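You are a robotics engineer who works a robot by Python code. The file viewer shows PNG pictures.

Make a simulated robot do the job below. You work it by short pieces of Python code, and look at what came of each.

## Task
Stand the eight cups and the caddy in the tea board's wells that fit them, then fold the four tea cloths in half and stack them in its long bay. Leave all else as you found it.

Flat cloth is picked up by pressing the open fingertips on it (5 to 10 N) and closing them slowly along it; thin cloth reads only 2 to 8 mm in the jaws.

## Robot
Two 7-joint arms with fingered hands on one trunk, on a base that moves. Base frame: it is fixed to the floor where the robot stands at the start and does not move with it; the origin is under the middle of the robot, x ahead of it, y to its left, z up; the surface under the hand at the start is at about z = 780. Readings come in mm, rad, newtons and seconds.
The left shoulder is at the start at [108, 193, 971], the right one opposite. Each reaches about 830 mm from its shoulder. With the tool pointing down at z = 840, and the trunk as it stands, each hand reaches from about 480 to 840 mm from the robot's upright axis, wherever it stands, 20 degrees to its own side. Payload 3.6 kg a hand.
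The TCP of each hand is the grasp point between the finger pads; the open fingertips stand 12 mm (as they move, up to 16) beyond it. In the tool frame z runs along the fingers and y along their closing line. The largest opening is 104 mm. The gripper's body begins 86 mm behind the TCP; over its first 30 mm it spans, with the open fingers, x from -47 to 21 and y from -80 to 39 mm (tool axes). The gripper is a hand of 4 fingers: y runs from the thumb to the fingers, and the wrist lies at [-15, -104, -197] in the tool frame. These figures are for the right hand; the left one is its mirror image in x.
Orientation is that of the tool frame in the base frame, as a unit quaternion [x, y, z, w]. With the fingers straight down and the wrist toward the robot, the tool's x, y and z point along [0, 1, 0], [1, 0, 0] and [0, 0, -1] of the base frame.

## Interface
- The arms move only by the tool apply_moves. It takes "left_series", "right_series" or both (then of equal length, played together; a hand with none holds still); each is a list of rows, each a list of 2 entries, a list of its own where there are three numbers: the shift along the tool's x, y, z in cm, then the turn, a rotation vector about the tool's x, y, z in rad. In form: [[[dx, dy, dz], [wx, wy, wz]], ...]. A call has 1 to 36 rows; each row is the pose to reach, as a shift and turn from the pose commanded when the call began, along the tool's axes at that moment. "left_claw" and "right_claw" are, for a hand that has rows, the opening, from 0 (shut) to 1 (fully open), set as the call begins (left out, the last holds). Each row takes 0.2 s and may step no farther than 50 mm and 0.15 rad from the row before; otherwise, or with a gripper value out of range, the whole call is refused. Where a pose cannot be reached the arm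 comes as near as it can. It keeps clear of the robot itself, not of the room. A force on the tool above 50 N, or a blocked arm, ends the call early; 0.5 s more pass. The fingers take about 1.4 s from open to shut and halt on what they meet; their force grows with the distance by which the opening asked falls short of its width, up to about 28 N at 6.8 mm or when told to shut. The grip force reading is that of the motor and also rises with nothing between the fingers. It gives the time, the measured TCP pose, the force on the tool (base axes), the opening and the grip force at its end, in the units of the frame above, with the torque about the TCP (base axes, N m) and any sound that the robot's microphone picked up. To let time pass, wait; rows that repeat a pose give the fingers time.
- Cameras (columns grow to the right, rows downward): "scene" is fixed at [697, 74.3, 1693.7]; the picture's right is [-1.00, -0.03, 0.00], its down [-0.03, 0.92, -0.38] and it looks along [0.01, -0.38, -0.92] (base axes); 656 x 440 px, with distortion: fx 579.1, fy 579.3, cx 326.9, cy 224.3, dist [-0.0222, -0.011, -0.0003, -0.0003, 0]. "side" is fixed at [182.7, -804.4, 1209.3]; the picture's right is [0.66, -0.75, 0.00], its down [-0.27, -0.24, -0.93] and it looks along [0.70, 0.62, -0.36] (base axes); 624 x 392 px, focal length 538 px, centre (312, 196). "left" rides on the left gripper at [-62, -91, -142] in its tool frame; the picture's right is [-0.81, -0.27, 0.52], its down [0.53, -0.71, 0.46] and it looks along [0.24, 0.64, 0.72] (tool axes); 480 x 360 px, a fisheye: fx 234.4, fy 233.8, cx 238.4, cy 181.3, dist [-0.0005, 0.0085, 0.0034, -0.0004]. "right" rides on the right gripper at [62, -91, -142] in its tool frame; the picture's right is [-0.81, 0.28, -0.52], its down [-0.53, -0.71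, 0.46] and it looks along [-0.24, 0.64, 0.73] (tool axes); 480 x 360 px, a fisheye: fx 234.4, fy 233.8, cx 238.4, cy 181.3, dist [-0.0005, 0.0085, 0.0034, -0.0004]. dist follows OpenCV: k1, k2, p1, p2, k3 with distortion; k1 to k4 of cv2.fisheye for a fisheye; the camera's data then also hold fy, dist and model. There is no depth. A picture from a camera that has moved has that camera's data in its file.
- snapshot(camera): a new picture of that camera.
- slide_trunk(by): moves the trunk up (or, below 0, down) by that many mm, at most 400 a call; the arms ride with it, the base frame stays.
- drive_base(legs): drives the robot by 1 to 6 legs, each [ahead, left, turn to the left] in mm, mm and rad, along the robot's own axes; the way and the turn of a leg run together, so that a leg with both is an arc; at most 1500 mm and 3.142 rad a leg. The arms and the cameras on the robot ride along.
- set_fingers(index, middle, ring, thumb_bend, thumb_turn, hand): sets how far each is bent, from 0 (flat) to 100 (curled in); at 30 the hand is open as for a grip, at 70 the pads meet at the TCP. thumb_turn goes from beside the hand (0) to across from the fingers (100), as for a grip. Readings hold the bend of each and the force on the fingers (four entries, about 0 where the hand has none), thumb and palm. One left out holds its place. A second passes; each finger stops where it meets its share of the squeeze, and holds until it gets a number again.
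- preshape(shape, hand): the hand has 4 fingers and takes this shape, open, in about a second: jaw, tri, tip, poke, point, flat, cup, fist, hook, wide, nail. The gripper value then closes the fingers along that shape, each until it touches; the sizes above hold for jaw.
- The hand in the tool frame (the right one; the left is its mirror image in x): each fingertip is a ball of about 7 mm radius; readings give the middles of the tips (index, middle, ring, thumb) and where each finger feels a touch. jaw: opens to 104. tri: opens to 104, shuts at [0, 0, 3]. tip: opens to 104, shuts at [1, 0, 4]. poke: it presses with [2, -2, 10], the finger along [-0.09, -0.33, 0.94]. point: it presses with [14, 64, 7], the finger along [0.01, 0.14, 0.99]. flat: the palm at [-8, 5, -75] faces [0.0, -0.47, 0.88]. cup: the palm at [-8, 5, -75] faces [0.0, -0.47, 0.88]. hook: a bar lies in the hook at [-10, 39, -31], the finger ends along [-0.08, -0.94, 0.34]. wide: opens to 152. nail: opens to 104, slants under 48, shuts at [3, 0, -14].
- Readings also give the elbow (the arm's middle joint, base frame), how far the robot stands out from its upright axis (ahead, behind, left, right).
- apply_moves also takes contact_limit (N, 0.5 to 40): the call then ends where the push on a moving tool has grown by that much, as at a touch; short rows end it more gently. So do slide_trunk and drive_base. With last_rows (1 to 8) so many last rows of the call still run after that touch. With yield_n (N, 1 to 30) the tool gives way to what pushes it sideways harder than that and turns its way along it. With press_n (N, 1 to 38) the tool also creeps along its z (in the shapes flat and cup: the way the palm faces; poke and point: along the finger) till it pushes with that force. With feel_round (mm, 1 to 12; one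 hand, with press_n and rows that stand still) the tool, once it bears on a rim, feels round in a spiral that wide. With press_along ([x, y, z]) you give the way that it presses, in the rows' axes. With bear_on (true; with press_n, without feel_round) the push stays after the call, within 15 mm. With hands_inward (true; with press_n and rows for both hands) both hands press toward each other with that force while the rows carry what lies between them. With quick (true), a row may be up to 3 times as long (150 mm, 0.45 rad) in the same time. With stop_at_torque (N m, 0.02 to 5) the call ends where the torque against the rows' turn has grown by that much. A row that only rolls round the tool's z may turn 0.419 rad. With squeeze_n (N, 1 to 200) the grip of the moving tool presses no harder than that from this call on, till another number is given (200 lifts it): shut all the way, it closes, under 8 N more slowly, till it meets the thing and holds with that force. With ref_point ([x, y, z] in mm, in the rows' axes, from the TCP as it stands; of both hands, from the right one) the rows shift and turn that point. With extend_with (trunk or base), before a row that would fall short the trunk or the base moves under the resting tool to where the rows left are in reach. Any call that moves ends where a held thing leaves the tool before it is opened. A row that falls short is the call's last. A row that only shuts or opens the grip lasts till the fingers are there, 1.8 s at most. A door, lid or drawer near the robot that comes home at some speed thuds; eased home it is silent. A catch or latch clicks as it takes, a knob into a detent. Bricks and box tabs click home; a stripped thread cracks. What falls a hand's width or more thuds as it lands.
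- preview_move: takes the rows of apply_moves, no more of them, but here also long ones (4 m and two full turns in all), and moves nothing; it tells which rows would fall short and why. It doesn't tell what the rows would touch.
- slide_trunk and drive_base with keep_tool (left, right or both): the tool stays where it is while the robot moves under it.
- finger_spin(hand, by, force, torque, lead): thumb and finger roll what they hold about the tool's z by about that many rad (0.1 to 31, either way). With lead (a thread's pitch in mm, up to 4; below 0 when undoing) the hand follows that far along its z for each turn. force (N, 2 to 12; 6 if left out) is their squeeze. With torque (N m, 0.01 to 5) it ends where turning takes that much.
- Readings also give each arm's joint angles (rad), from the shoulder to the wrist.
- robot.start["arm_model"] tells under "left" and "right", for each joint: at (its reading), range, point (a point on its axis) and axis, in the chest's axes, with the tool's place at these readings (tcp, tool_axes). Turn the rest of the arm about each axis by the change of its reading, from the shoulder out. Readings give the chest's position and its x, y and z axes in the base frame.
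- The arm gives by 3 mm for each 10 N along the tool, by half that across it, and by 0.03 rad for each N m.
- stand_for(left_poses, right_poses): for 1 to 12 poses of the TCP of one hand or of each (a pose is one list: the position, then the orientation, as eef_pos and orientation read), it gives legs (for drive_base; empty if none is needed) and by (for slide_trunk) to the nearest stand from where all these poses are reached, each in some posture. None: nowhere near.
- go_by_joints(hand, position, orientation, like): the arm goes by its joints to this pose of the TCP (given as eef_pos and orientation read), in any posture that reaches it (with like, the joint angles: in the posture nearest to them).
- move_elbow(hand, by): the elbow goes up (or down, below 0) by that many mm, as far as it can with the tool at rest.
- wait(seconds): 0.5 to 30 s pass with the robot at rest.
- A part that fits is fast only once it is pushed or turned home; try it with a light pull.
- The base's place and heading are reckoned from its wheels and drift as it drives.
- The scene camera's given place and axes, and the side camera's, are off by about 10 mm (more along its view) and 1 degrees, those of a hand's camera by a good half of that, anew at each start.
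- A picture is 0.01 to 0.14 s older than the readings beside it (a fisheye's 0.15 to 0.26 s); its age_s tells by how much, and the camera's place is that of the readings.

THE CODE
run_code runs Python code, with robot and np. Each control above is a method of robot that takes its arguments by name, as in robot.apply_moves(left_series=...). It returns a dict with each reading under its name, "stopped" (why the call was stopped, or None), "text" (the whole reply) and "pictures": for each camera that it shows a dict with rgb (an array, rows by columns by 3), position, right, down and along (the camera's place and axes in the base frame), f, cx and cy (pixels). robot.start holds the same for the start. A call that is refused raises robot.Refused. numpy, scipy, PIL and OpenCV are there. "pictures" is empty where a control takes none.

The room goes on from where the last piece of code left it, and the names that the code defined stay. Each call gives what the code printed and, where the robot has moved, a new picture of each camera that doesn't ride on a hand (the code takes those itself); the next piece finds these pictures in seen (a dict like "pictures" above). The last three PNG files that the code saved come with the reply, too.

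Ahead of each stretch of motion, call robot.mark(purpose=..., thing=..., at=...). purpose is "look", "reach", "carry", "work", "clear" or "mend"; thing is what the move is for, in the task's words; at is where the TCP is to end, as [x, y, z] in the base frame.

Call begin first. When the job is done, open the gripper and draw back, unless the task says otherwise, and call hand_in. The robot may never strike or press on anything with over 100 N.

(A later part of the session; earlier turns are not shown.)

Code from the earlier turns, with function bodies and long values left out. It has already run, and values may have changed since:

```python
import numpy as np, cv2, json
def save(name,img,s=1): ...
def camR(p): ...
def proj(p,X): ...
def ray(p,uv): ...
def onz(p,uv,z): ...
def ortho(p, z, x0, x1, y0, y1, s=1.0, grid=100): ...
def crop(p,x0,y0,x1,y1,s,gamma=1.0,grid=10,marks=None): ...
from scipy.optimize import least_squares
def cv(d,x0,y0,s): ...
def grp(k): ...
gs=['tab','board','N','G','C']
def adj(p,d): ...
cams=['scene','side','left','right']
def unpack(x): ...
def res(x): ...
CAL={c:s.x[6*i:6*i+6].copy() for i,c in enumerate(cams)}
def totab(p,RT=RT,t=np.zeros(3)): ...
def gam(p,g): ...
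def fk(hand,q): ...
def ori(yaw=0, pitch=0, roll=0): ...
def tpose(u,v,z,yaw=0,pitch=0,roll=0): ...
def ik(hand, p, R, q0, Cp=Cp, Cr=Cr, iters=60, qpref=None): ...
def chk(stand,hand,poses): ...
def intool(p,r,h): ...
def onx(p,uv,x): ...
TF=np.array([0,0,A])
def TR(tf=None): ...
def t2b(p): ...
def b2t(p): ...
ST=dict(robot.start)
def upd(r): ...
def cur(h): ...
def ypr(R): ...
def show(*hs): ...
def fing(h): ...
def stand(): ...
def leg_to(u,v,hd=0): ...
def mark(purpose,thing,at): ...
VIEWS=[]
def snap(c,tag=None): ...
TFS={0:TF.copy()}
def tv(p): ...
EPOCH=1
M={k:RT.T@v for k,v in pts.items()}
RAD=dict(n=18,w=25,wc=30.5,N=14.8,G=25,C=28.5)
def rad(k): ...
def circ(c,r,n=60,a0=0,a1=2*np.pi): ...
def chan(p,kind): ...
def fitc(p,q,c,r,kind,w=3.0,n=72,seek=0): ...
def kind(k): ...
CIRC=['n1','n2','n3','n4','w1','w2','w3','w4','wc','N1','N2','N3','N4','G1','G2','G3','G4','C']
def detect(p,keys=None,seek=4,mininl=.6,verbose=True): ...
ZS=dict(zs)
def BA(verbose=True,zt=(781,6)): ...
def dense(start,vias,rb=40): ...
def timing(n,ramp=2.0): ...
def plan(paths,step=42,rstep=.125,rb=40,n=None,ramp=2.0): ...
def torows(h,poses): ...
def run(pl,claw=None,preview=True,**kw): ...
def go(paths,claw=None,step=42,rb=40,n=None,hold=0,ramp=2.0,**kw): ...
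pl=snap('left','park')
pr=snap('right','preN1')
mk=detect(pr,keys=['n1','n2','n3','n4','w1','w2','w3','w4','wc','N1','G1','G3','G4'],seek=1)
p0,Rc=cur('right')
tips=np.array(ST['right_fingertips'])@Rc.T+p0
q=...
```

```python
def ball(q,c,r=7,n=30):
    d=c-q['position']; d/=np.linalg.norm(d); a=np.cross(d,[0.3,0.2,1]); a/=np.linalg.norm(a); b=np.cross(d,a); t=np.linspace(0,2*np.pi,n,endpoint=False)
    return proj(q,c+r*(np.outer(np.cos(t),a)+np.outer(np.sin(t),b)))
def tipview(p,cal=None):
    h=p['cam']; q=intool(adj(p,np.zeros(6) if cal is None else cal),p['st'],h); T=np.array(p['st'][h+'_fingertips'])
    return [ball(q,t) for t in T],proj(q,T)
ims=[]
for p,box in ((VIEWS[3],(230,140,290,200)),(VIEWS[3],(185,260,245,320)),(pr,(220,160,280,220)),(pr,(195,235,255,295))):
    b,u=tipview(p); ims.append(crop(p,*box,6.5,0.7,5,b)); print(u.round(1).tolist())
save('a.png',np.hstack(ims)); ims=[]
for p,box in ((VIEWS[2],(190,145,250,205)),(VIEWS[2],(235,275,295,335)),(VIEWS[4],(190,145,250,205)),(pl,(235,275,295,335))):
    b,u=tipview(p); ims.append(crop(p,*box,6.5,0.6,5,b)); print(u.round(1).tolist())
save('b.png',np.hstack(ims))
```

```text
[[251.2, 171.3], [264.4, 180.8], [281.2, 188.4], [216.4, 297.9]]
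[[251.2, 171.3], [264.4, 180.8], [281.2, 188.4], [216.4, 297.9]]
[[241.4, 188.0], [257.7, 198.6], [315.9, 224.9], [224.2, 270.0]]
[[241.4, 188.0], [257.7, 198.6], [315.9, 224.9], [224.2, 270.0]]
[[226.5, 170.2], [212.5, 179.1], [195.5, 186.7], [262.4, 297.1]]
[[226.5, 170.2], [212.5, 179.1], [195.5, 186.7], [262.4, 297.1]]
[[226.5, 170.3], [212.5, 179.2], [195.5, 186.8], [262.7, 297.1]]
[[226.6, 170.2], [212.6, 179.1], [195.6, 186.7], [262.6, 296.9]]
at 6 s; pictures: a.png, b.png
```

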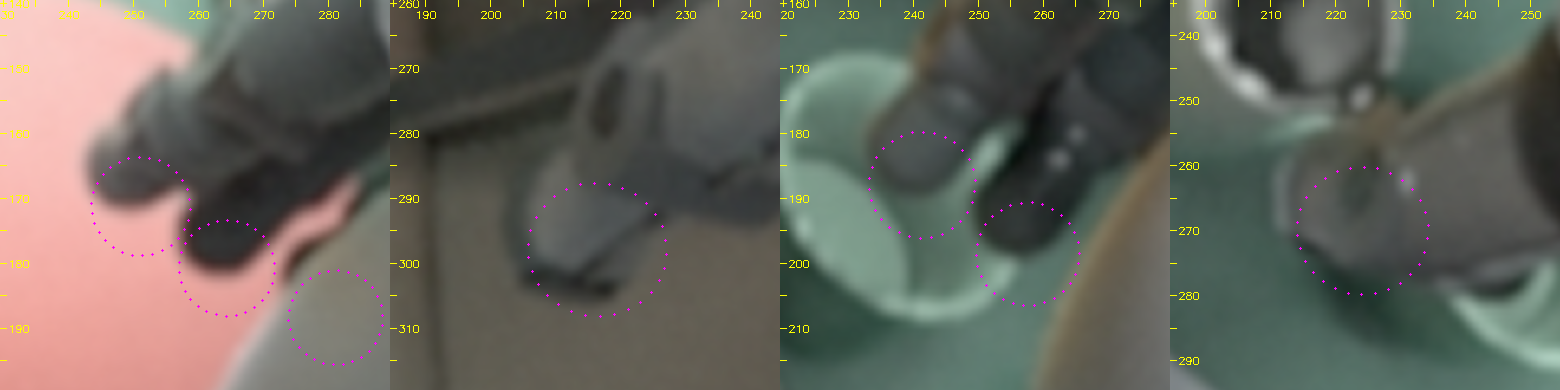

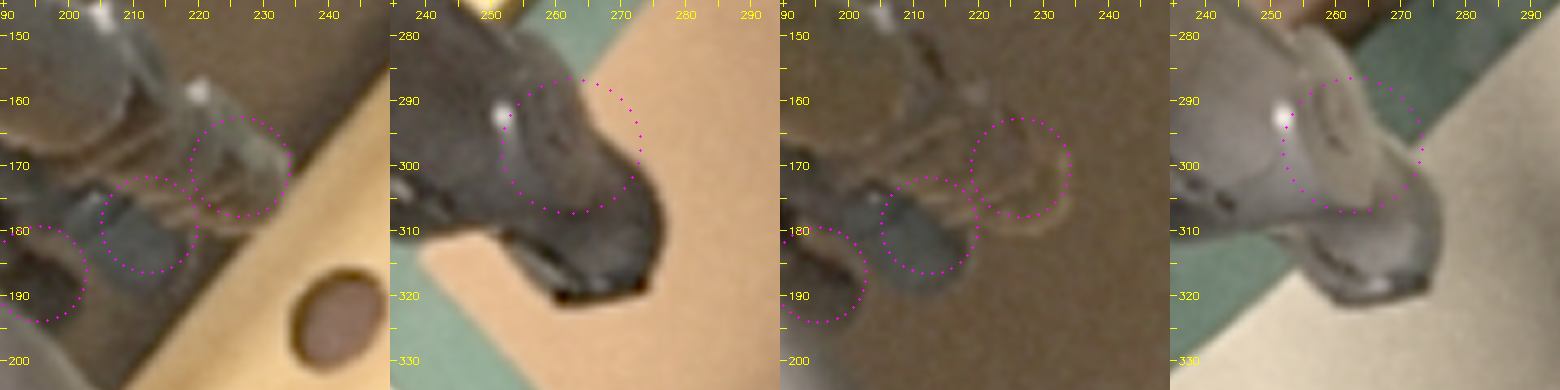

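```python
TIPOBS=[(VIEWS[3],{0:(250.3,164.8),1:(263.5,174.7),3:(212.5,295)}),(pr,{0:(240.4,182.2),1:(256.4,191.9),3:(220.5,265)}),(VIEWS[2],{0:(226.6,173.3),1:(212.5,182),3:(266.3,311)})]
sig={'scene':(np.array([8,8,14]),.014),'side':(np.array([8,8,14]),.014),'left':(np.array([5,5,9]),.009),'right':(np.array([5,5,9]),.009)}
ZT=[781,6]; EXTRA=[]
def BA(verbose=True):
    vs=[p for p in VIEWS if p.get('obs')]
    nm=sorted({k for p in vs for k in p['obs']}); ep=sorted({p['epoch'] for p in vs if p['cam'] in('left','right')}-{0})
    hv=[i for i,p in enumerate(vs) if p['cam'] in('left','right')]
    x0=np.r_[np.concatenate([CAL[c] for c in cams]),[ZS[g] for g in gs],np.ravel([M[k][:2] for k in nm]),np.ravel([TFS[e] for e in ep]),np.ravel([vs[i].get('dv',np.zeros(6)) for i in hv])]
    a=29; b=a+2*len(nm); c_=b+3*len(ep); idx={k:i for i,k in enumerate(nm)}; gi=np.array([gs.index(grp(k)) for k in nm])
    pre=[]
    for p in vs:
        ks=list(p['obs']); pre.append(([idx[k] for k in ks],np.array([p['obs'][k] for k in ks]),np.array([.2 if (k in CIRC and k!='C') else .6 for k in ks])[:,None]))
    tp=[(p['cam'],intool(p,p['st'],p['cam']),np.array(p['st'][p['cam']+'_fingertips'])[list(o)],np.array(list(o.values()))) for p,o in TIPOBS]
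    def res(x):
        X=np.c_[x[a:b].reshape(-1,2),x[24:29][gi]]; tf={0:TFS[0]}; tf.update({e:x[b+3*i:b+3*i+3] for i,e in enumerate(ep)}); r=[]
        for i,p in enumerate(vs):
            d=x[6*cams.index(p['cam']):][:6].copy()
            if i in hv: d+=x[c_+6*hv.index(i):][:6]
            R,t=TR(tf[p['epoch']] if i in hv else tf[0]); q=adj(p,d); ii,uv,sg=pre[i]
            r.append(((proj(q,X[ii]@R.T+t)-uv)/sg).ravel())
        for c,q,T,uv in tp: r.append(((proj(adj(q,x[6*cams.index(c):][:6]),T)-uv)/1.2).ravel())
        for i,c in enumerate(cams): r+= [x[6*i:6*i+3]/sig[c][0],x[6*i+3:6*i+6]/sig[c][1]]
        e=x[c_:].reshape(-1,6); r+=[(e[:,:3]/.8).ravel(),(e[:,3:]/.002).ravel(),[(x[24]-ZT[0])/ZT[1]]]
        for i,e in enumerate(ep): r.append((tf[e]-TFS[0])/[40,40,.05])
        return np.concatenate(r)
    s=least_squares(res,x0,loss='soft_l1',f_scale=1.5,x_scale='jac',max_nfev=25); x=s.x
    for i,c in enumerate(cams): CAL[c]=x[6*i:6*i+6].copy()
    ZS.update(zip(gs,x[24:29]))
    for k in nm: M[k]=np.r_[x[a+2*idx[k]:a+2*idx[k]+2],ZS[grp(k)]]
    for i,e in enumerate(ep): TFS[e]=x[b+3*i:b+3*i+3].copy()
    for j,i in enumerate(hv): vs[i]['dv']=x[c_+6*j:][:6].copy()
    TF[:]=TFS[EPOCH]
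    if verbose:
        sd=np.sqrt(np.diag(np.linalg.pinv(s.jac.T@s.jac)))
        print('rms',np.sqrt(np.mean(s.fun**2)).round(2),{k:round(float(v),1) for k,v in ZS.items()},sd[24].round(1),'TF',TF[:2].round(1),np.degrees(TF[2]).round(2))
        for i,c in enumerate(cams): print(' ',c,CAL[c][:3].round(1),np.degrees(CAL[c][3:]).round(2),'sd',sd[6*i:6*i+3].round(1))
        print(' ',{k:M[k][:2].round(1).tolist() for k in CIRC if k in M})
        print('  tips',[(proj(adj(q,CAL[c]),T)-uv).round(1).tolist() for c,q,T,uv in tp])
        print('  dv',[(vs[i]['cam'][0],vs[i]['dv'][:3].round(1).tolist(),np.degrees(vs[i]['dv'][3:]).round(2).tolist()) for i in hv[-6:]])
BA(); show('right')
```

```text
rms 0.44 {'tab': 775.7, 'board': 793.9, 'N': 829.9, 'G': 812.4, 'C': 845.6} 1.6 TF [-1.9  3.6] 23.52
  scene [-14.4  -1.8   5.7] [ 1.23 -0.51  0.59] sd [3.7 3.4 2. ]
  side [-2.9  1.4  4.3] [-0.04 -0.34  0.04] sd [2.6 2.  2.3]
  left [-0.6 -2.2 13.9] [ 0.23 -0.17 -0.17] sd [0.7 0.7 1.2]
  right [0.5 4.1 3.6] [-0.3   0.35  0.14] sd [0.6 0.6 1.2]
  {'n1': [779.5, -64.7], 'n2': [779.0, -121.0], 'n3': [778.7, -177.5], 'n4': [778.4, -233.8], 'w1': [688.7, -69.0], 'w2': [688.2, -133.5], 'w3': [687.7, -198.0], 'w4': [687.2, -262.4], 'wc': [775.8, -299.4], 'N1': [657.7, -391.2], 'N2': [749.8, -501.0], 'N3': [756.2, -789.0], 'N4': [635.0, -764.8], 'G1': [739.3, -389.3], 'G2': [665.9, -453.2], 'G3': [658.8, -598.1], 'G4': [675.8, -675.8], 'C': [751.1, -588.7]}
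  tips [[[-0.9, 0.6], [-0.6, 0.4], [1.4, -1.0]], [[-1.0, -0.2], [-0.4, 1.1], [1.4, 0.3]], [[0.4, -0.4], [-0.4, 0.3], [-0.7, 0.5]]]
  dv [('l', [-0.3, 0.1, -0.1], [0.01, -0.01, 0.01]), ('r', [0.7, -0.1, -0.4], [0.05, 0.08, -0.02]), ('l', [0.5, -0.2, 0.6], [0.02, 0.02, 0.05]), ('r', [0.2, 0.4, 0.9], [-0.04, -0.01, 0.03]), ('l', [0.3, -0.2, -0.2], [-0.01, -0.0, -0.09]), ('r', [-1.8, -0.8, -0.8], [0.02, -0.03, 0.02])]
right t=5.7 [ 651.1 -389.8  884.9] [10.  -0.2  0.1] F [-0.1  0.2  0.2] gap 57.8 grip 0.0 elbow [ 457. -660.  946.] q [ 2.06  0.86 -0.93  2.17  1.17 -1.71  0.95]
at 6 s; pictures: none, as the robot has not moved
```

```python
ZERO=[[0,0,0],[0,0,0]]
def grip(h,c,n=1,**kw): return upd(robot.apply_moves(**{h+'_series':[ZERO]*n,h+'_claw':float(c)},**kw))
g=np.r_[M['N1'][:2],820]
mark('reach','narrow cup',g)
go({'right':[(np.r_[g[:2],858],ori(10)),(g,ori(10))]},step=22,rb=20); show('right')
r=grip('right',0,squeeze_n=10); print(r['text'][r['text'].find('right_eef'):]); show('right')
pr=snap('right','gN1')
q=tv(pr)
save('a.png',crop(pr,150,130,330,310,5,0.7,10,[proj(q,circ(M['N1'],15.7)),proj(q,circ(np.r_[M['N1'][:2],ZS['tab']],16))]))
```

```text
right t=7.0 [ 658.7 -391.1  820.6] [10.  -0.  -0.3] F [0.1 0.2 0.1] gap 57.8 grip 0.0 elbow [ 441. -669.  917.] q [ 1.92  0.92 -1.01  2.21  1.03 -1.57  0.96]
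right_eef_pos: [758.1, -92.1, 820.8]
right_orientation: [0.473, 0.881, 0.002, -0.002]
right_force: [-0.1, 0.0, 0.2]
right_mean force: [-0.17, 0.15, 0.25]
right_ft_torque: [-0.01, -0.01, -0.01]
right_finger_gap: 26.9
right_grasp_force: 8.8
right_shape: tri
right_bend: [61.0, 61.0, 96.0, 58.0, 100.0]
right_finger forces: [4.3, 3.0, 0.1, 0.0, 7.3, 0.1]
right_fingertips: [[8.8, 17.6, 4.0], [-8.8, 19.2, 4.5], [-24.5, -7.8, -57.2], [1.0, -24.5, 3.1]]
right_touch: [[7.3, 13.2, 3.9], [-6.0, 14.0, 3.2], -, [-0.5, -17.9, 2.9]]
right_joint angles: [1.923, 0.915, -1.007, 2.21, 1.028, -1.567, 0.96]
right_elbow: [670.0, -434.0, 917.0]
right joints allow a turn about the tool's z of: [2.094, -3.665]
trunk travel left (down, up): [-200.0, 336.0]
robot x, y, heading: [219.7, -167.2, 0.406]
stands out: [590.0, 300.0, 560.0, 500.0]
chest position: [301.8, -130.0, 984.5]
chest axes: [[0.7103, 0.3038, -0.635], [-0.3933, 0.9194, 0.0], [0.5838, 0.2497, 0.7725]]
right t=8.7 [ 658.7 -391.1  820.8] [10.   0.1 -0.3] F [-0.1  0.   0.2] gap 26.9 grip 8.8 elbow [ 441. -669.  917.] q [ 1.92  0.92 -1.01  2.21  1.03 -1.57  0.96]
at 9 s; pictures: scene, side, a.png
```

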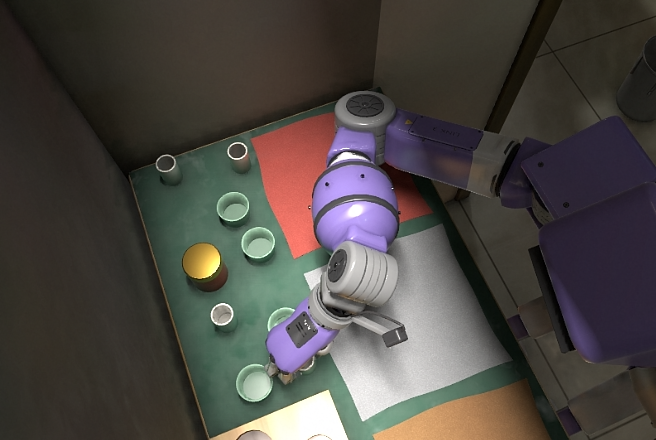

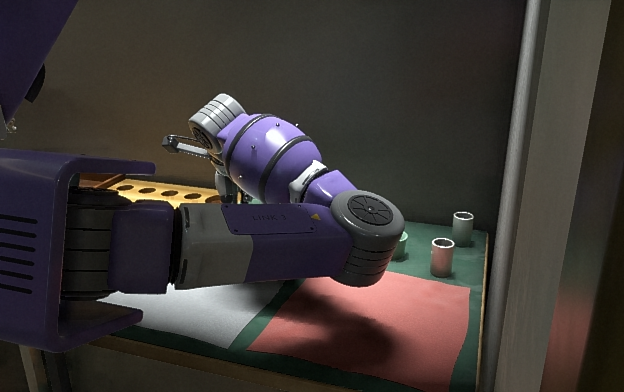

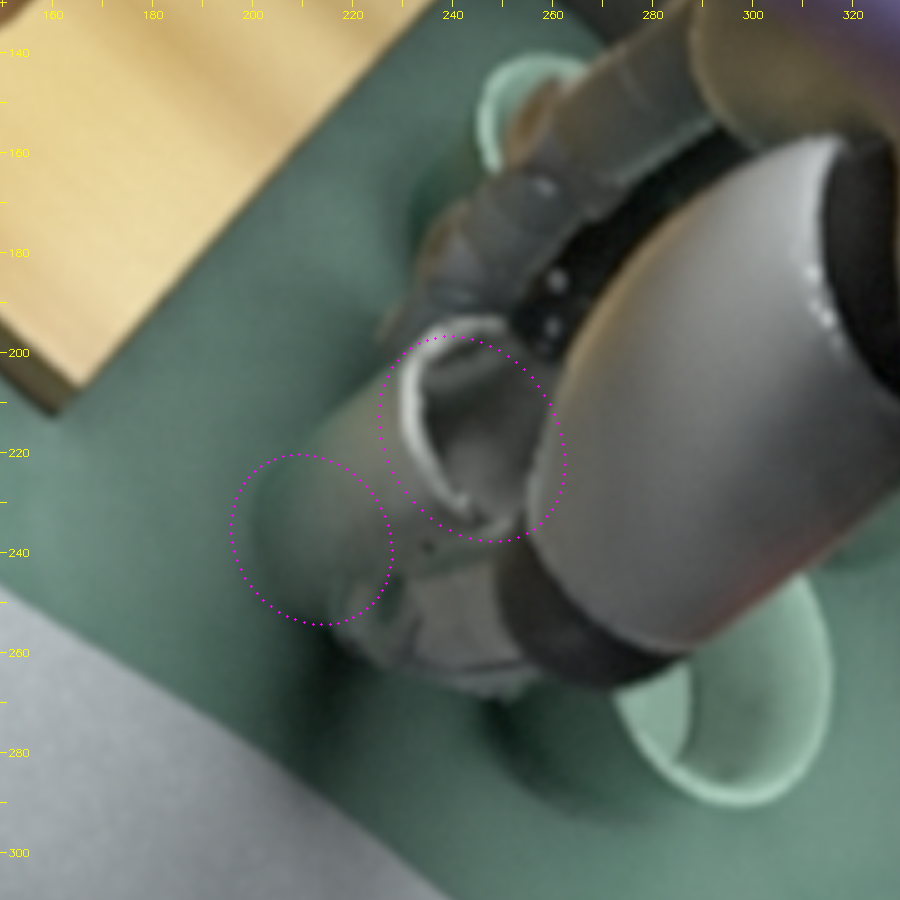

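```python
WELLS=['n1','n2','n3','n4','w1','w2','w3','w4','wc']
detect(pr,keys=WELLS+['G3','G4'],seek=3,mininl=.8)
zg=cur('right')[0][2]; p0,Rg=cur('right')
def over(w,off,R,dz):
    return np.r_[M[w][:2]-(R@np.r_[off,0])[:2],zg+ZS['board']-ZS['tab']+dz]
Rp=ori(22); t=over('n1',[-1,-1.5],Rp,7)
mark('carry','narrow cup',t)
go({'right':[(p0+[0,0,62],ori(11)),(t+[-6,-12,32],Rp),(t,Rp)]},step=40,rb=40); show('right'); fing('right')
pr=snap('right','hov n1'); pl=snap('left','hov n1')
mk=detect(pr,keys=WELLS[1:],seek=3,mininl=.8); mk2=detect(pl,keys=WELLS[1:],seek=2,mininl=.8)
save('a.png',np.hstack([crop(pr,160,160,300,300,5.5,0.8,10,[proj(tv(pr),circ(M['n1'],18.1))]),crop(pl,275,55,355,135,770/80,0.8,10,[proj(tv(pl),circ(M['n1'],18.1))])]))
save('b.png',crop(pr,0,0,480,360,2,0.8,20,mk))
```

```text
right gN1 n1(1.2,-0.9 r-0.8 1.00) n2(1.4,-0.9 r-0.6 1.00) n3(1.6,-0.8 r-0.3 1.00) n4(1.9,-0.6 r-0.2 1.00) w1(0.9,-1.0 r-0.4 0.92) w2(1.2,-1.0 r-0.1 1.00) w3(1.6,-0.9 r+0.0 1.00) w4(2.2,-0.5 r+0.2 1.00) wc(2.2,-0.4 r+0.1 1.00) G3(2.8,-0.1 r-0.1 1.00) G4(2.2,-0.3 r-0.4 1.00)
right t=11.6 [780.  -62.8 845.4] [22.1 -0.2  0.3] F [-0.4  0.2  0.1] gap 23.4 grip 10.0 elbow [ 542. -361. 1000.] q [ 2.34 -0.16 -1.43  0.98  1.12 -1.25  0.78]
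right tri tips [[7.9, 17.3, 3.5], [-9.5, 17.8, 3.6], [-24.5, -4.5, -65.9], [-0.2, -22.9, 3.0]] bend [61.0, 61.0, 100.0, 59.0, 100.0] ff [5.6, 4.6, 0.0, 0.0, 9.4, 0.1] {'right_touch': [[5.7, 13.2, 4.0], [-6.5, 13.2, 3.3], None, [-1.2, -18.0, 2.9]]}
right hov n1 n2(4.1,2.5 r+0.2 1.00) n3(3.9,2.2 r-0.0 1.00) w1(3.3,3.9 r+0.7 1.00)
left hov n1 n2(-0.1,-2.5 r-0.3 1.00) n3(-0.3,-2.3 r-0.3 1.00) n4(-0.4,-2.2 r-0.4 1.00) w1(0.0,-3.2 r-0.3 1.00) w2(-0.3,-3.0 r-0.4 1.00) w3(-0.4,-2.7 r-0.3 1.00) w4(-0.6,-2.4 r-0.3 0.81) wc(-0.5,-2.0 r-0.3 1.00)
at 12 s; pictures: scene, side, a.png, b.png
```

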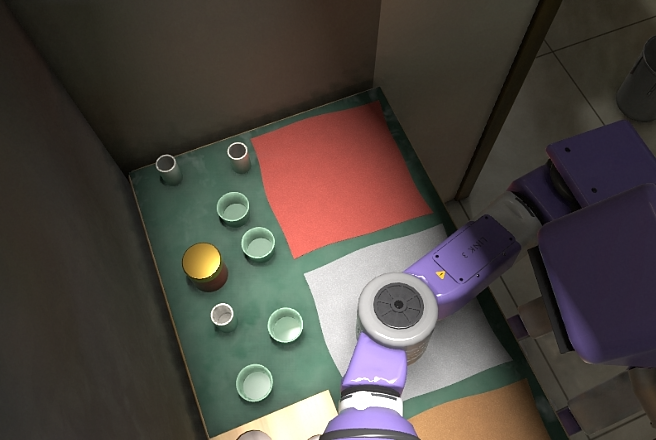

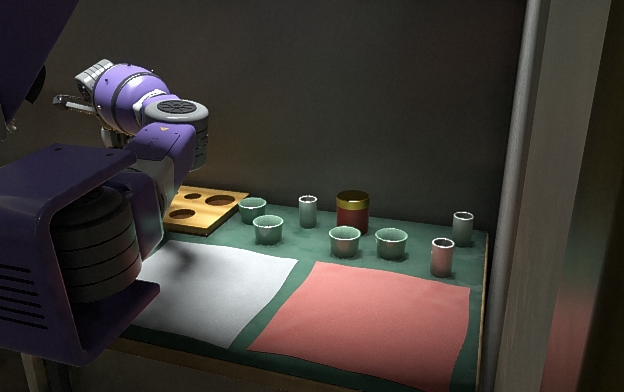

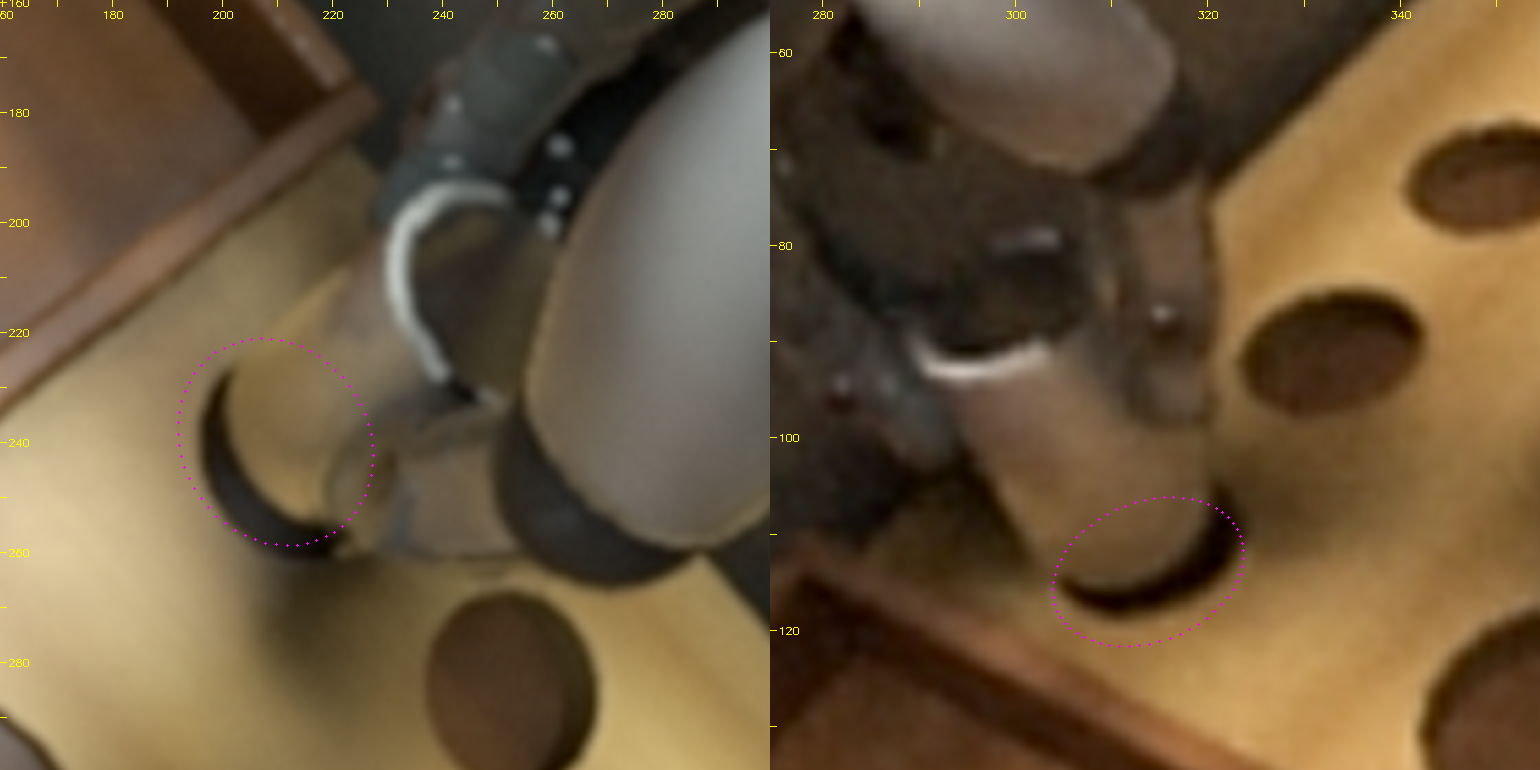

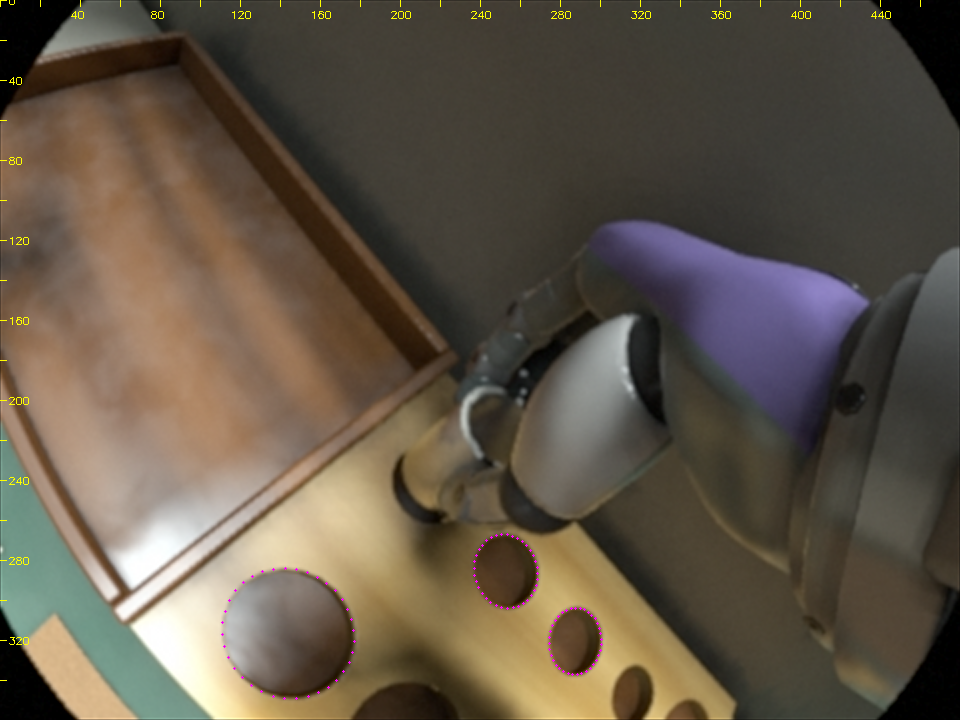

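```python
for p in VIEWS:
    if p['cam']=='left': print(p['tag'],p['position'],p['along'],p['st']['left_eef_pos'],p['st']['left_orientation'],p['st']['left_joint angles'],p['st']['robot x, y, heading'],p['st']['chest position'],p['st']['chest axes'][0],p['obs'].get('n3'),p['obs'].get('w2'))
ps=snap('scene','now'); detect(ps,keys=['N2','N3','N4','G1','G2','G3','G4'],seek=2); detect(VIEWS[0].copy(),keys=['N2','N3','N4','G1','G2','G3','G4'],seek=2); ps['obs']={}
save('a.png',np.hstack([crop(VIEWS[0],190,370,350,440,4,1,10),crop(ps,190,370,350,440,4,1,10)]))
```

```text
start [ 484.1   26.4 1159.5] [ 0.6446  0.2451 -0.7242] [575.0, 88.6, 1017.5] [0.707, 0.707, 0.0, 0.0] [2.367, 0.442, -0.88, 1.674, 1.086, -2.011, 0.951] [-0.0, -1.0, 0.0] [93.0, -0.0, 983.8] [0.7722, 0.0, -0.6354] [241.3096412  193.54965278] [255.34981105 236.21877574]
None [ 650.    48.8 1159.8] [ 0.497   0.4786 -0.7238] [709.2, 141.6, 1017.8] [0.55, 0.835, 0.0, 0.0] [2.367, 0.442, -0.88, 1.674, 1.086, -2.011, 0.951] [219.4, -166.9, 0.405] [300.9, -129.4, 983.9] [0.7104, 0.3034, -0.635] [306.90936051 228.81229672] [305.5400168  290.77311949]
park [ 430.4  297.4 1087.6] [ 0.6186  0.3056 -0.7239] [515.1, 367.9, 945.4] [0.672, 0.741, 0.0, 0.001] [2.143, 1.48, -0.867, 1.887, 1.672, -1.489, 0.131] [219.7, -167.2, 0.406] [301.8, -130.0, 984.7] [0.7104, 0.3038, -0.6349] [349.87896737  75.80174351] [379.58491282 106.4331474 ]
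hov n1 [ 431.1  296.8 1087.6] [ 0.6168  0.3068 -0.7248] [515.4, 367.5, 945.4] [0.671, 0.741, 0.0, 0.0] [2.147, 1.475, -0.866, 1.887, 1.67, -1.497, 0.134] [219.8, -167.2, 0.406] [302.1, -129.9, 983.5] [0.7097, 0.3035, -0.6357] [349.60167298  73.0325223 ] [379.46463892 103.05371094]
scene now N2(0.0,-0.0 r+0.2 1.00) N3(0.0,-0.1 r+0.1 1.00) N4(-0.0,0.0 r+0.2 1.00) G1(0.1,-0.1 r+0.4 1.00) G2(-0.1,-0.1 r+0.3 1.00) G3(-0.0,-0.1 r+0.4 1.00) G4(-0.1,-0.1 r+0.2 1.00)
scene start N2(0.0,-0.0 r+0.2 1.00) N3(-0.0,-0.1 r+0.1 1.00) N4(-0.0,0.0 r+0.2 1.00) G1(0.1,-0.0 r+0.4 1.00) G2(-0.1,-0.1 r+0.3 1.00) G3(-0.1,-0.0 r+0.4 1.00) G4(-0.1,-0.1 r+0.2 1.00)
at 12 s; pictures: a.png
```

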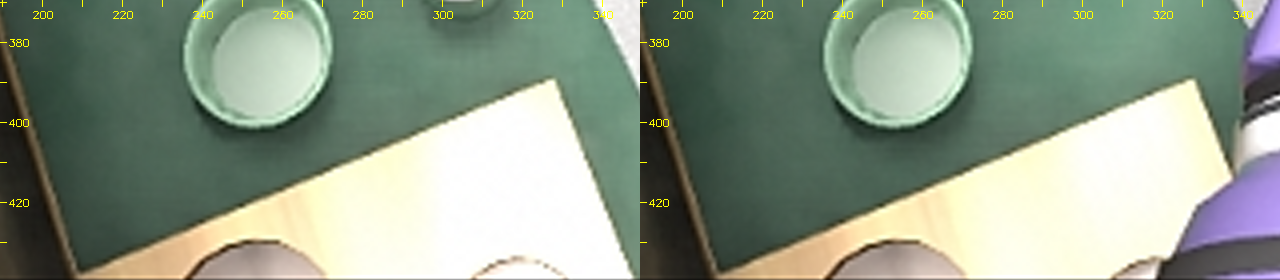

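```python
for p in VIEWS:
    if p['tag'] in('park','preN1') or (p['tag']=='hov n1' and p['cam']=='right'): p['obs']={}
    if p['tag'] is None: p['epoch']=-1
TFS[-1]=TFS[1].copy()
upd(robot.wait(seconds=0.5)); show('right')
pl['obs']={}
pr=snap('right','hov n1b'); pl=snap('left','hov n1b')
mk=detect(pr,keys=WELLS[1:],seek=4,mininl=.8); mk2=detect(pl,keys=WELLS[1:],seek=3,mininl=.8)
BA(); show('right')
save('a.png',np.hstack([crop(pr,160,160,300,300,5.5,0.8,10,[proj(tv(pr),circ(M['n1'],18.1))]),crop(pl,275,55,355,135,770/80,0.8,10,[proj(tv(pl),circ(M['n1'],18.1))])]))
```

```text
right t=12.1 [780.1 -62.5 844.9] [22.1 -0.   0.3] F [-0.2  0.1 -0.1] gap 23.4 grip 9.6 elbow [ 542. -361.  999.] q [ 2.34 -0.16 -1.43  0.98  1.12 -1.25  0.79]
right hov n1b n2(4.1,2.9 r+0.2 1.00) n3(4.0,2.7 r+0.0 1.00) w1(3.4,4.5 r+0.8 0.99)
left hov n1b n2(0.0,-2.1 r-0.2 1.00) n3(-0.1,-2.0 r-0.3 1.00) n4(-0.2,-1.8 r-0.4 1.00) w1(0.2,-2.8 r-0.2 1.00) w2(-0.2,-2.6 r-0.4 1.00) w3(-0.4,-2.2 r-0.4 0.94) wc(-0.4,-1.6 r-0.3 1.00)
rms 0.4 {'tab': 778.5, 'board': 796.7, 'N': 832.3, 'G': 815.0, 'C': 847.8} 1.5 TF [1.6 1.2] 23.59
  scene [-13.   -2.2   8.9] [ 1.2  -0.48  0.51] sd [3.7 3.4 1.9]
  side [-3.9  0.6  8.4] [-0.   -0.42  0.03] sd [2.6 2.  2.2]
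  left [-0.4 -2.7 12.6] [ 0.12 -0.17 -0.12] sd [0.7 0.7 1.2]
  right [0.9 4.5 4.4] [-0.19  0.24  0.11] sd [0.6 0.6 1.3]
  {'n1': [776.6, -65.3], 'n2': [776.1, -121.5], 'n3': [775.8, -177.6], 'n4': [775.5, -233.7], 'w1': [686.2, -69.8], 'w2': [685.7, -134.0], 'w3': [685.2, -198.1], 'w4': [684.9, -262.2], 'wc': [772.9, -298.9], 'N1': [655.5, -390.3], 'N2': [747.1, -499.4], 'N3': [753.8, -785.4], 'N4': [633.3, -761.4], 'G1': [736.6, -388.4], 'G2': [663.8, -452.0], 'G3': [656.8, -595.9], 'G4': [673.9, -673.1], 'C': [748.6, -586.6]}
  tips [[[-0.8, 0.5], [-0.5, 0.4], [1.0, -0.7]], [[-1.0, -0.3], [-0.3, 1.1], [1.1, 0.6]], [[0.3, -0.2], [-0.5, 0.4], [-1.1, -0.4]]]
  dv [('r', [0.5, -0.4, -0.9], [0.07, 0.1, 0.0]), ('l', [0.6, 0.0, 0.3], [-0.04, -0.0, 0.01]), ('r', [-0.3, -0.2, -0.1], [-0.03, -0.05, 0.01]), ('r', [0.0, -0.1, 0.2], [-0.01, 0.03, 0.01]), ('r', [-0.3, 0.1, 0.6], [0.02, -0.03, 0.01]), ('l', [0.3, 0.1, -0.3], [0.01, 0.05, 0.01])]
right t=12.1 [777.7 -59.7 844.9] [22.  -0.   0.3] F [-0.2  0.1 -0.1] gap 23.4 grip 9.6 elbow [ 539. -358.  999.] q [ 2.34 -0.16 -1.43  0.98  1.12 -1.25  0.79]
at 12 s; pictures: scene, side, a.png
```

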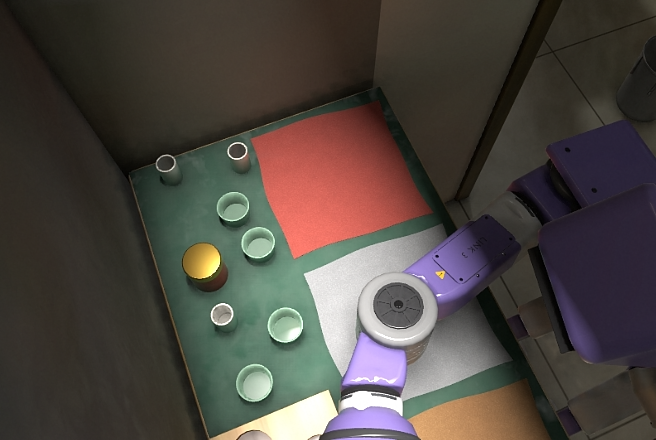

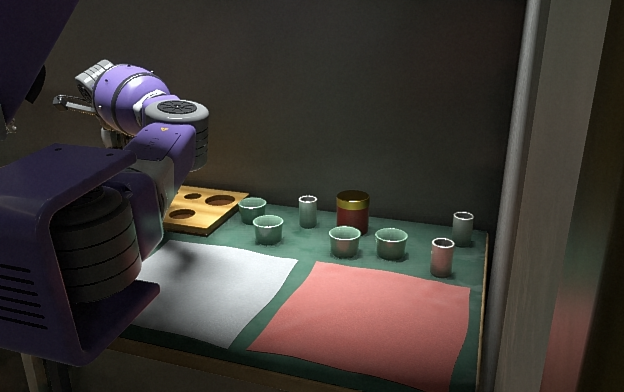

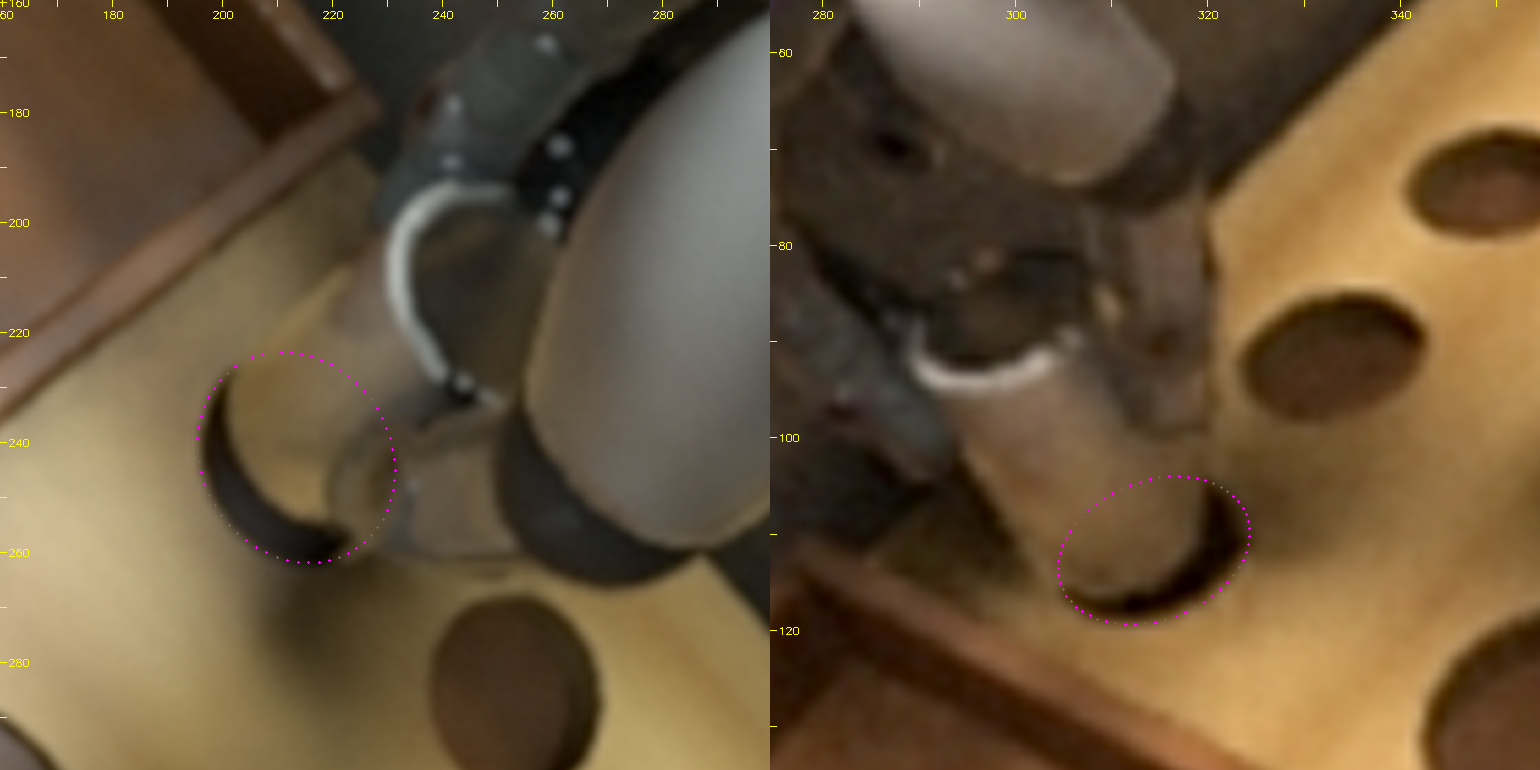

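```python
def un(L,x0,y0,s,dx=0): return np.array([((a-dx+.5)/s+x0-.5,(b+.5)/s+y0-.5) for a,b in L])
er=un([(231,378),(226,410),(230,445),(245,480),(268,507),(295,521),(325,526)],160,160,5.5)
el=un([(1065,582),(1085,594),(1110,598),(1140,594),(1170,575),(1192,550),(1203,520),(1201,490)],275,55,770/80,770)
def tvv(p):
    tf=TFS[0] if p['cam'] in('scene','side') else TFS[p['epoch']]
    R,t=TR(tf); return totab(adj(p,CAL[p['cam']]+p.get('dv',0)),R,t)
zb=ZS['tab']+cur('right')[0][2]-zg
for nm,vs in (('r',[(pr,er)]),('l',[(pl,el)]),('both',[(pr,er),(pl,el)])):
    for dz in (0,1.5):
        X=np.vstack([onz(tvv(p),e,zb+dz) for p,e in vs])[:,:2]
        s=least_squares(lambda x:np.linalg.norm(X-x[:2],axis=1)-x[2],np.r_[M['n1'][:2],16]); print(nm,dz,(s.x[:2]-M['n1'][:2]).round(1),s.x[2].round(1),s.fun.round(1))
def tipc(h='right',idx=(0,1,3)):
    T=np.array(ST[h+'_fingertips'])[list(idx),:2]
    s=least_squares(lambda x:np.linalg.norm(T-x[:2],axis=1)-x[2],[0,0,25]); return s.x
c=tipc(); p0,Rc=cur('right'); print('tips centre',c.round(1),(p0+Rc@np.r_[c[:2],0])[:2]-M['n1'][:2])
er2=un([(505,193),(460,189),(425,205),(402,245),(400,290),(412,335),(440,378)],160,160,5.5); el2=un([(922,365),(945,378),(985,380),(1020,371),(1050,352)],275,55,770/80,770)
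def f(x): return np.concatenate([np.linalg.norm(onz(tvv(p),e,x[2])[:,:2]-x[:2],axis=1)-15.7 for p,e in((pr,er2),(pl,el2))]+[[(x[2]-zb-54)/2]])
s=least_squares(f,np.r_[M['n1'][:2],zb+54]); print('rim',s.x-np.r_[M['n1'][:2],zb],s.fun.round(1))
```

```text
r 0 [2.6 2.1] 16.5 [ 0.2 -0.2 -0.2  0.   0.3  0.1 -0.2]
r 1.5 [1.7 2.3] 16.3 [ 0.2 -0.2 -0.2  0.   0.3  0.1 -0.2]
l 0 [1.3 2.5] 15.2 [-0.6 -0.   0.4  0.8 -0.1 -0.7 -0.6  0.8]
l 1.5 [-0.1  3.4] 15.1 [-0.6 -0.   0.4  0.8 -0.1 -0.7 -0.6  0.8]
both 0 [1.5 2.4] 15.5 [ 0.6 -0.1 -0.3 -0.1  0.3  0.3  0.3 -0.8 -0.1  0.4  0.8 -0.2 -0.8 -0.8
  0.5]
both 1.5 [0.5 2.9] 15.5 [ 0.  -0.6 -0.7 -0.4  0.2  0.3  0.4 -0.6  0.2  0.8  1.2  0.2 -0.5 -0.8
  0.3]
tips centre [-1.4 -1.8 21.2] [0.02557038 3.68144561]
rim [ 4.18497035  4.34538144 53.73034328] [ 0.1 -0.1 -0.  -0.2 -0.2  0.1  0.4  0.1  0.1  0.2  0.2 -0.5 -0.1]
at 12 s; pictures: none, as the robot has not moved
```

```python
p0,Rc=cur('right'); t=p0+[-2,-2.6,0]
mark('carry','narrow cup',t+[0,0,-17])
r=run({'right':[(t+[0,0,-d],Rc) for d in (2,6,10,14,17,20,23)]},contact_limit=4); show('right'); fing('right')
print('foot over table',cur('right')[0][2]-zg)
```

```text
STOPPED: stopped in row 7 (right hand): the force on the tool changed by as much as was asked; the commanded pose now lies on the row's line, as far along as the tool got
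right t=14.1 [775.3 -62.5 828.4] [22.  -0.   0.3] F [ 0.1 -0.5  1. ] gap 24.5 grip 9.9 elbow [ 541. -365.  999.] q [ 2.34 -0.13 -1.51  1.02  1.15 -1.2   0.84]
right tri tips [[7.7, 16.3, 3.4], [-9.5, 17.8, 3.6], [-24.5, -4.5, -65.9], [-0.5, -24.0, 2.7]] bend [61.0, 62.0, 100.0, 58.0, 100.0] ff [6.6, 5.0, 0.0, 0.0, 9.9, 0.1] {'right_touch': [[6.0, 12.7, 3.3], [-5.8, 14.1, 3.5], None, [-0.5, -18.5, 3.0]]}
foot over table 7.599999999999795
at 14 s; pictures: scene, side
```

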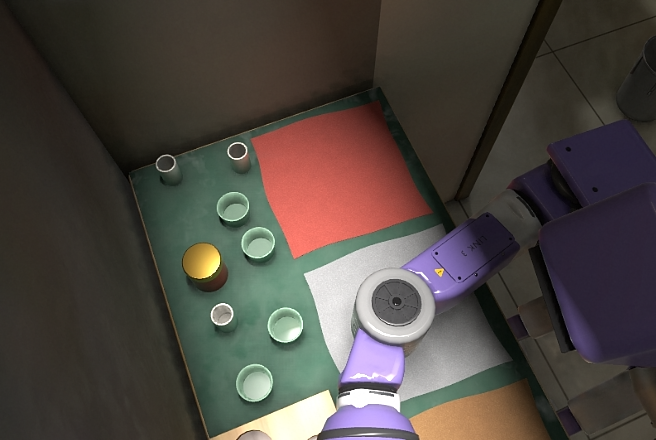

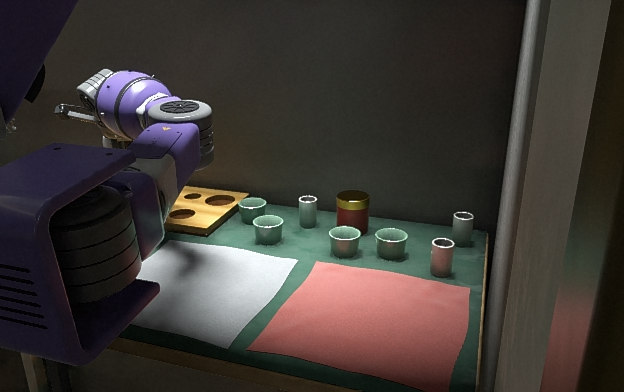

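```python
def release(thing,c):
    mark('clear',thing,cur('right')[0]); grip('right',c)
def pick(k,thing,R,z,c=None,zt=885,via=None,sq=10):
    p0,Rc=cur('right'); g=np.r_[M[k][:2],z]
    mark('reach',thing,g)
    go({'right':[(np.r_[p0[:2],zt+8],Rc)]+(via or [])+[(np.r_[g[:2],zt+8],R),(g,R)]},claw=None if c is None else {'right':c},rb=32,ramp=3)
    show('right'); grip('right',0,squeeze_n=sq); show('right'); fing('right'); print('centre',tipc().round(1))
release('narrow cup',0.52); pl=snap('left','n1 placed')
pick('N2','narrow cup',ori(0),822)
zg=cur('right')[0][2]
pr=snap('right','gN2'); pl=snap('left','after n1')
mk=detect(pr,keys=WELLS[1:]+['G1','G2','G3','G4','N4'],seek=2,mininl=.9)
save('a.png',np.hstack([crop(pr,0,0,480,360,1.8,0.8,20,mk),crop(pl,270,10,460,160,648/150,0.8,10)]))
```

```text
right t=19.1 [ 746.7 -499.1  821.6] [ 0.1  0.4 -0.3] F [ 0.1  0.1 -0.2] gap 54.6 grip 0.1 elbow [ 415. -691.  983.] q [ 2.32  1.05 -1.49  1.82  1.17 -1.22  0.82]
right t=21.0 [ 746.6 -499.1  822.1] [ 0.1  0.3 -0.2] F [ 0.1  0.1 -0.3] gap 25.0 grip 7.5 elbow [ 415. -691.  983.] q [ 2.32  1.05 -1.49  1.82  1.17 -1.22  0.82]
right tri tips [[9.0, 19.0, 3.8], [-9.2, 19.8, 3.9], [-24.5, -6.4, -59.9], [0.5, -22.4, 3.5]] bend [60.0, 61.0, 98.0, 59.0, 100.0] ff [4.7, 3.1, 0.1, 0.0, 7.6, 0.1] {'right_touch': [[6.9, 14.6, 4.4], [-6.5, 13.8, 2.9], None, [0.1, -18.1, 3.9]]}
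centre [-1.  -0.5 21.9]
right gN2 n4(-0.7,0.4 r-0.1 1.00) wc(-0.6,0.5 r+0.2 1.00) G1(-0.4,0.9 r+0.7 1.00) G2(0.1,1.5 r+0.8 1.00)
at 21 s; pictures: scene, side, a.png
```

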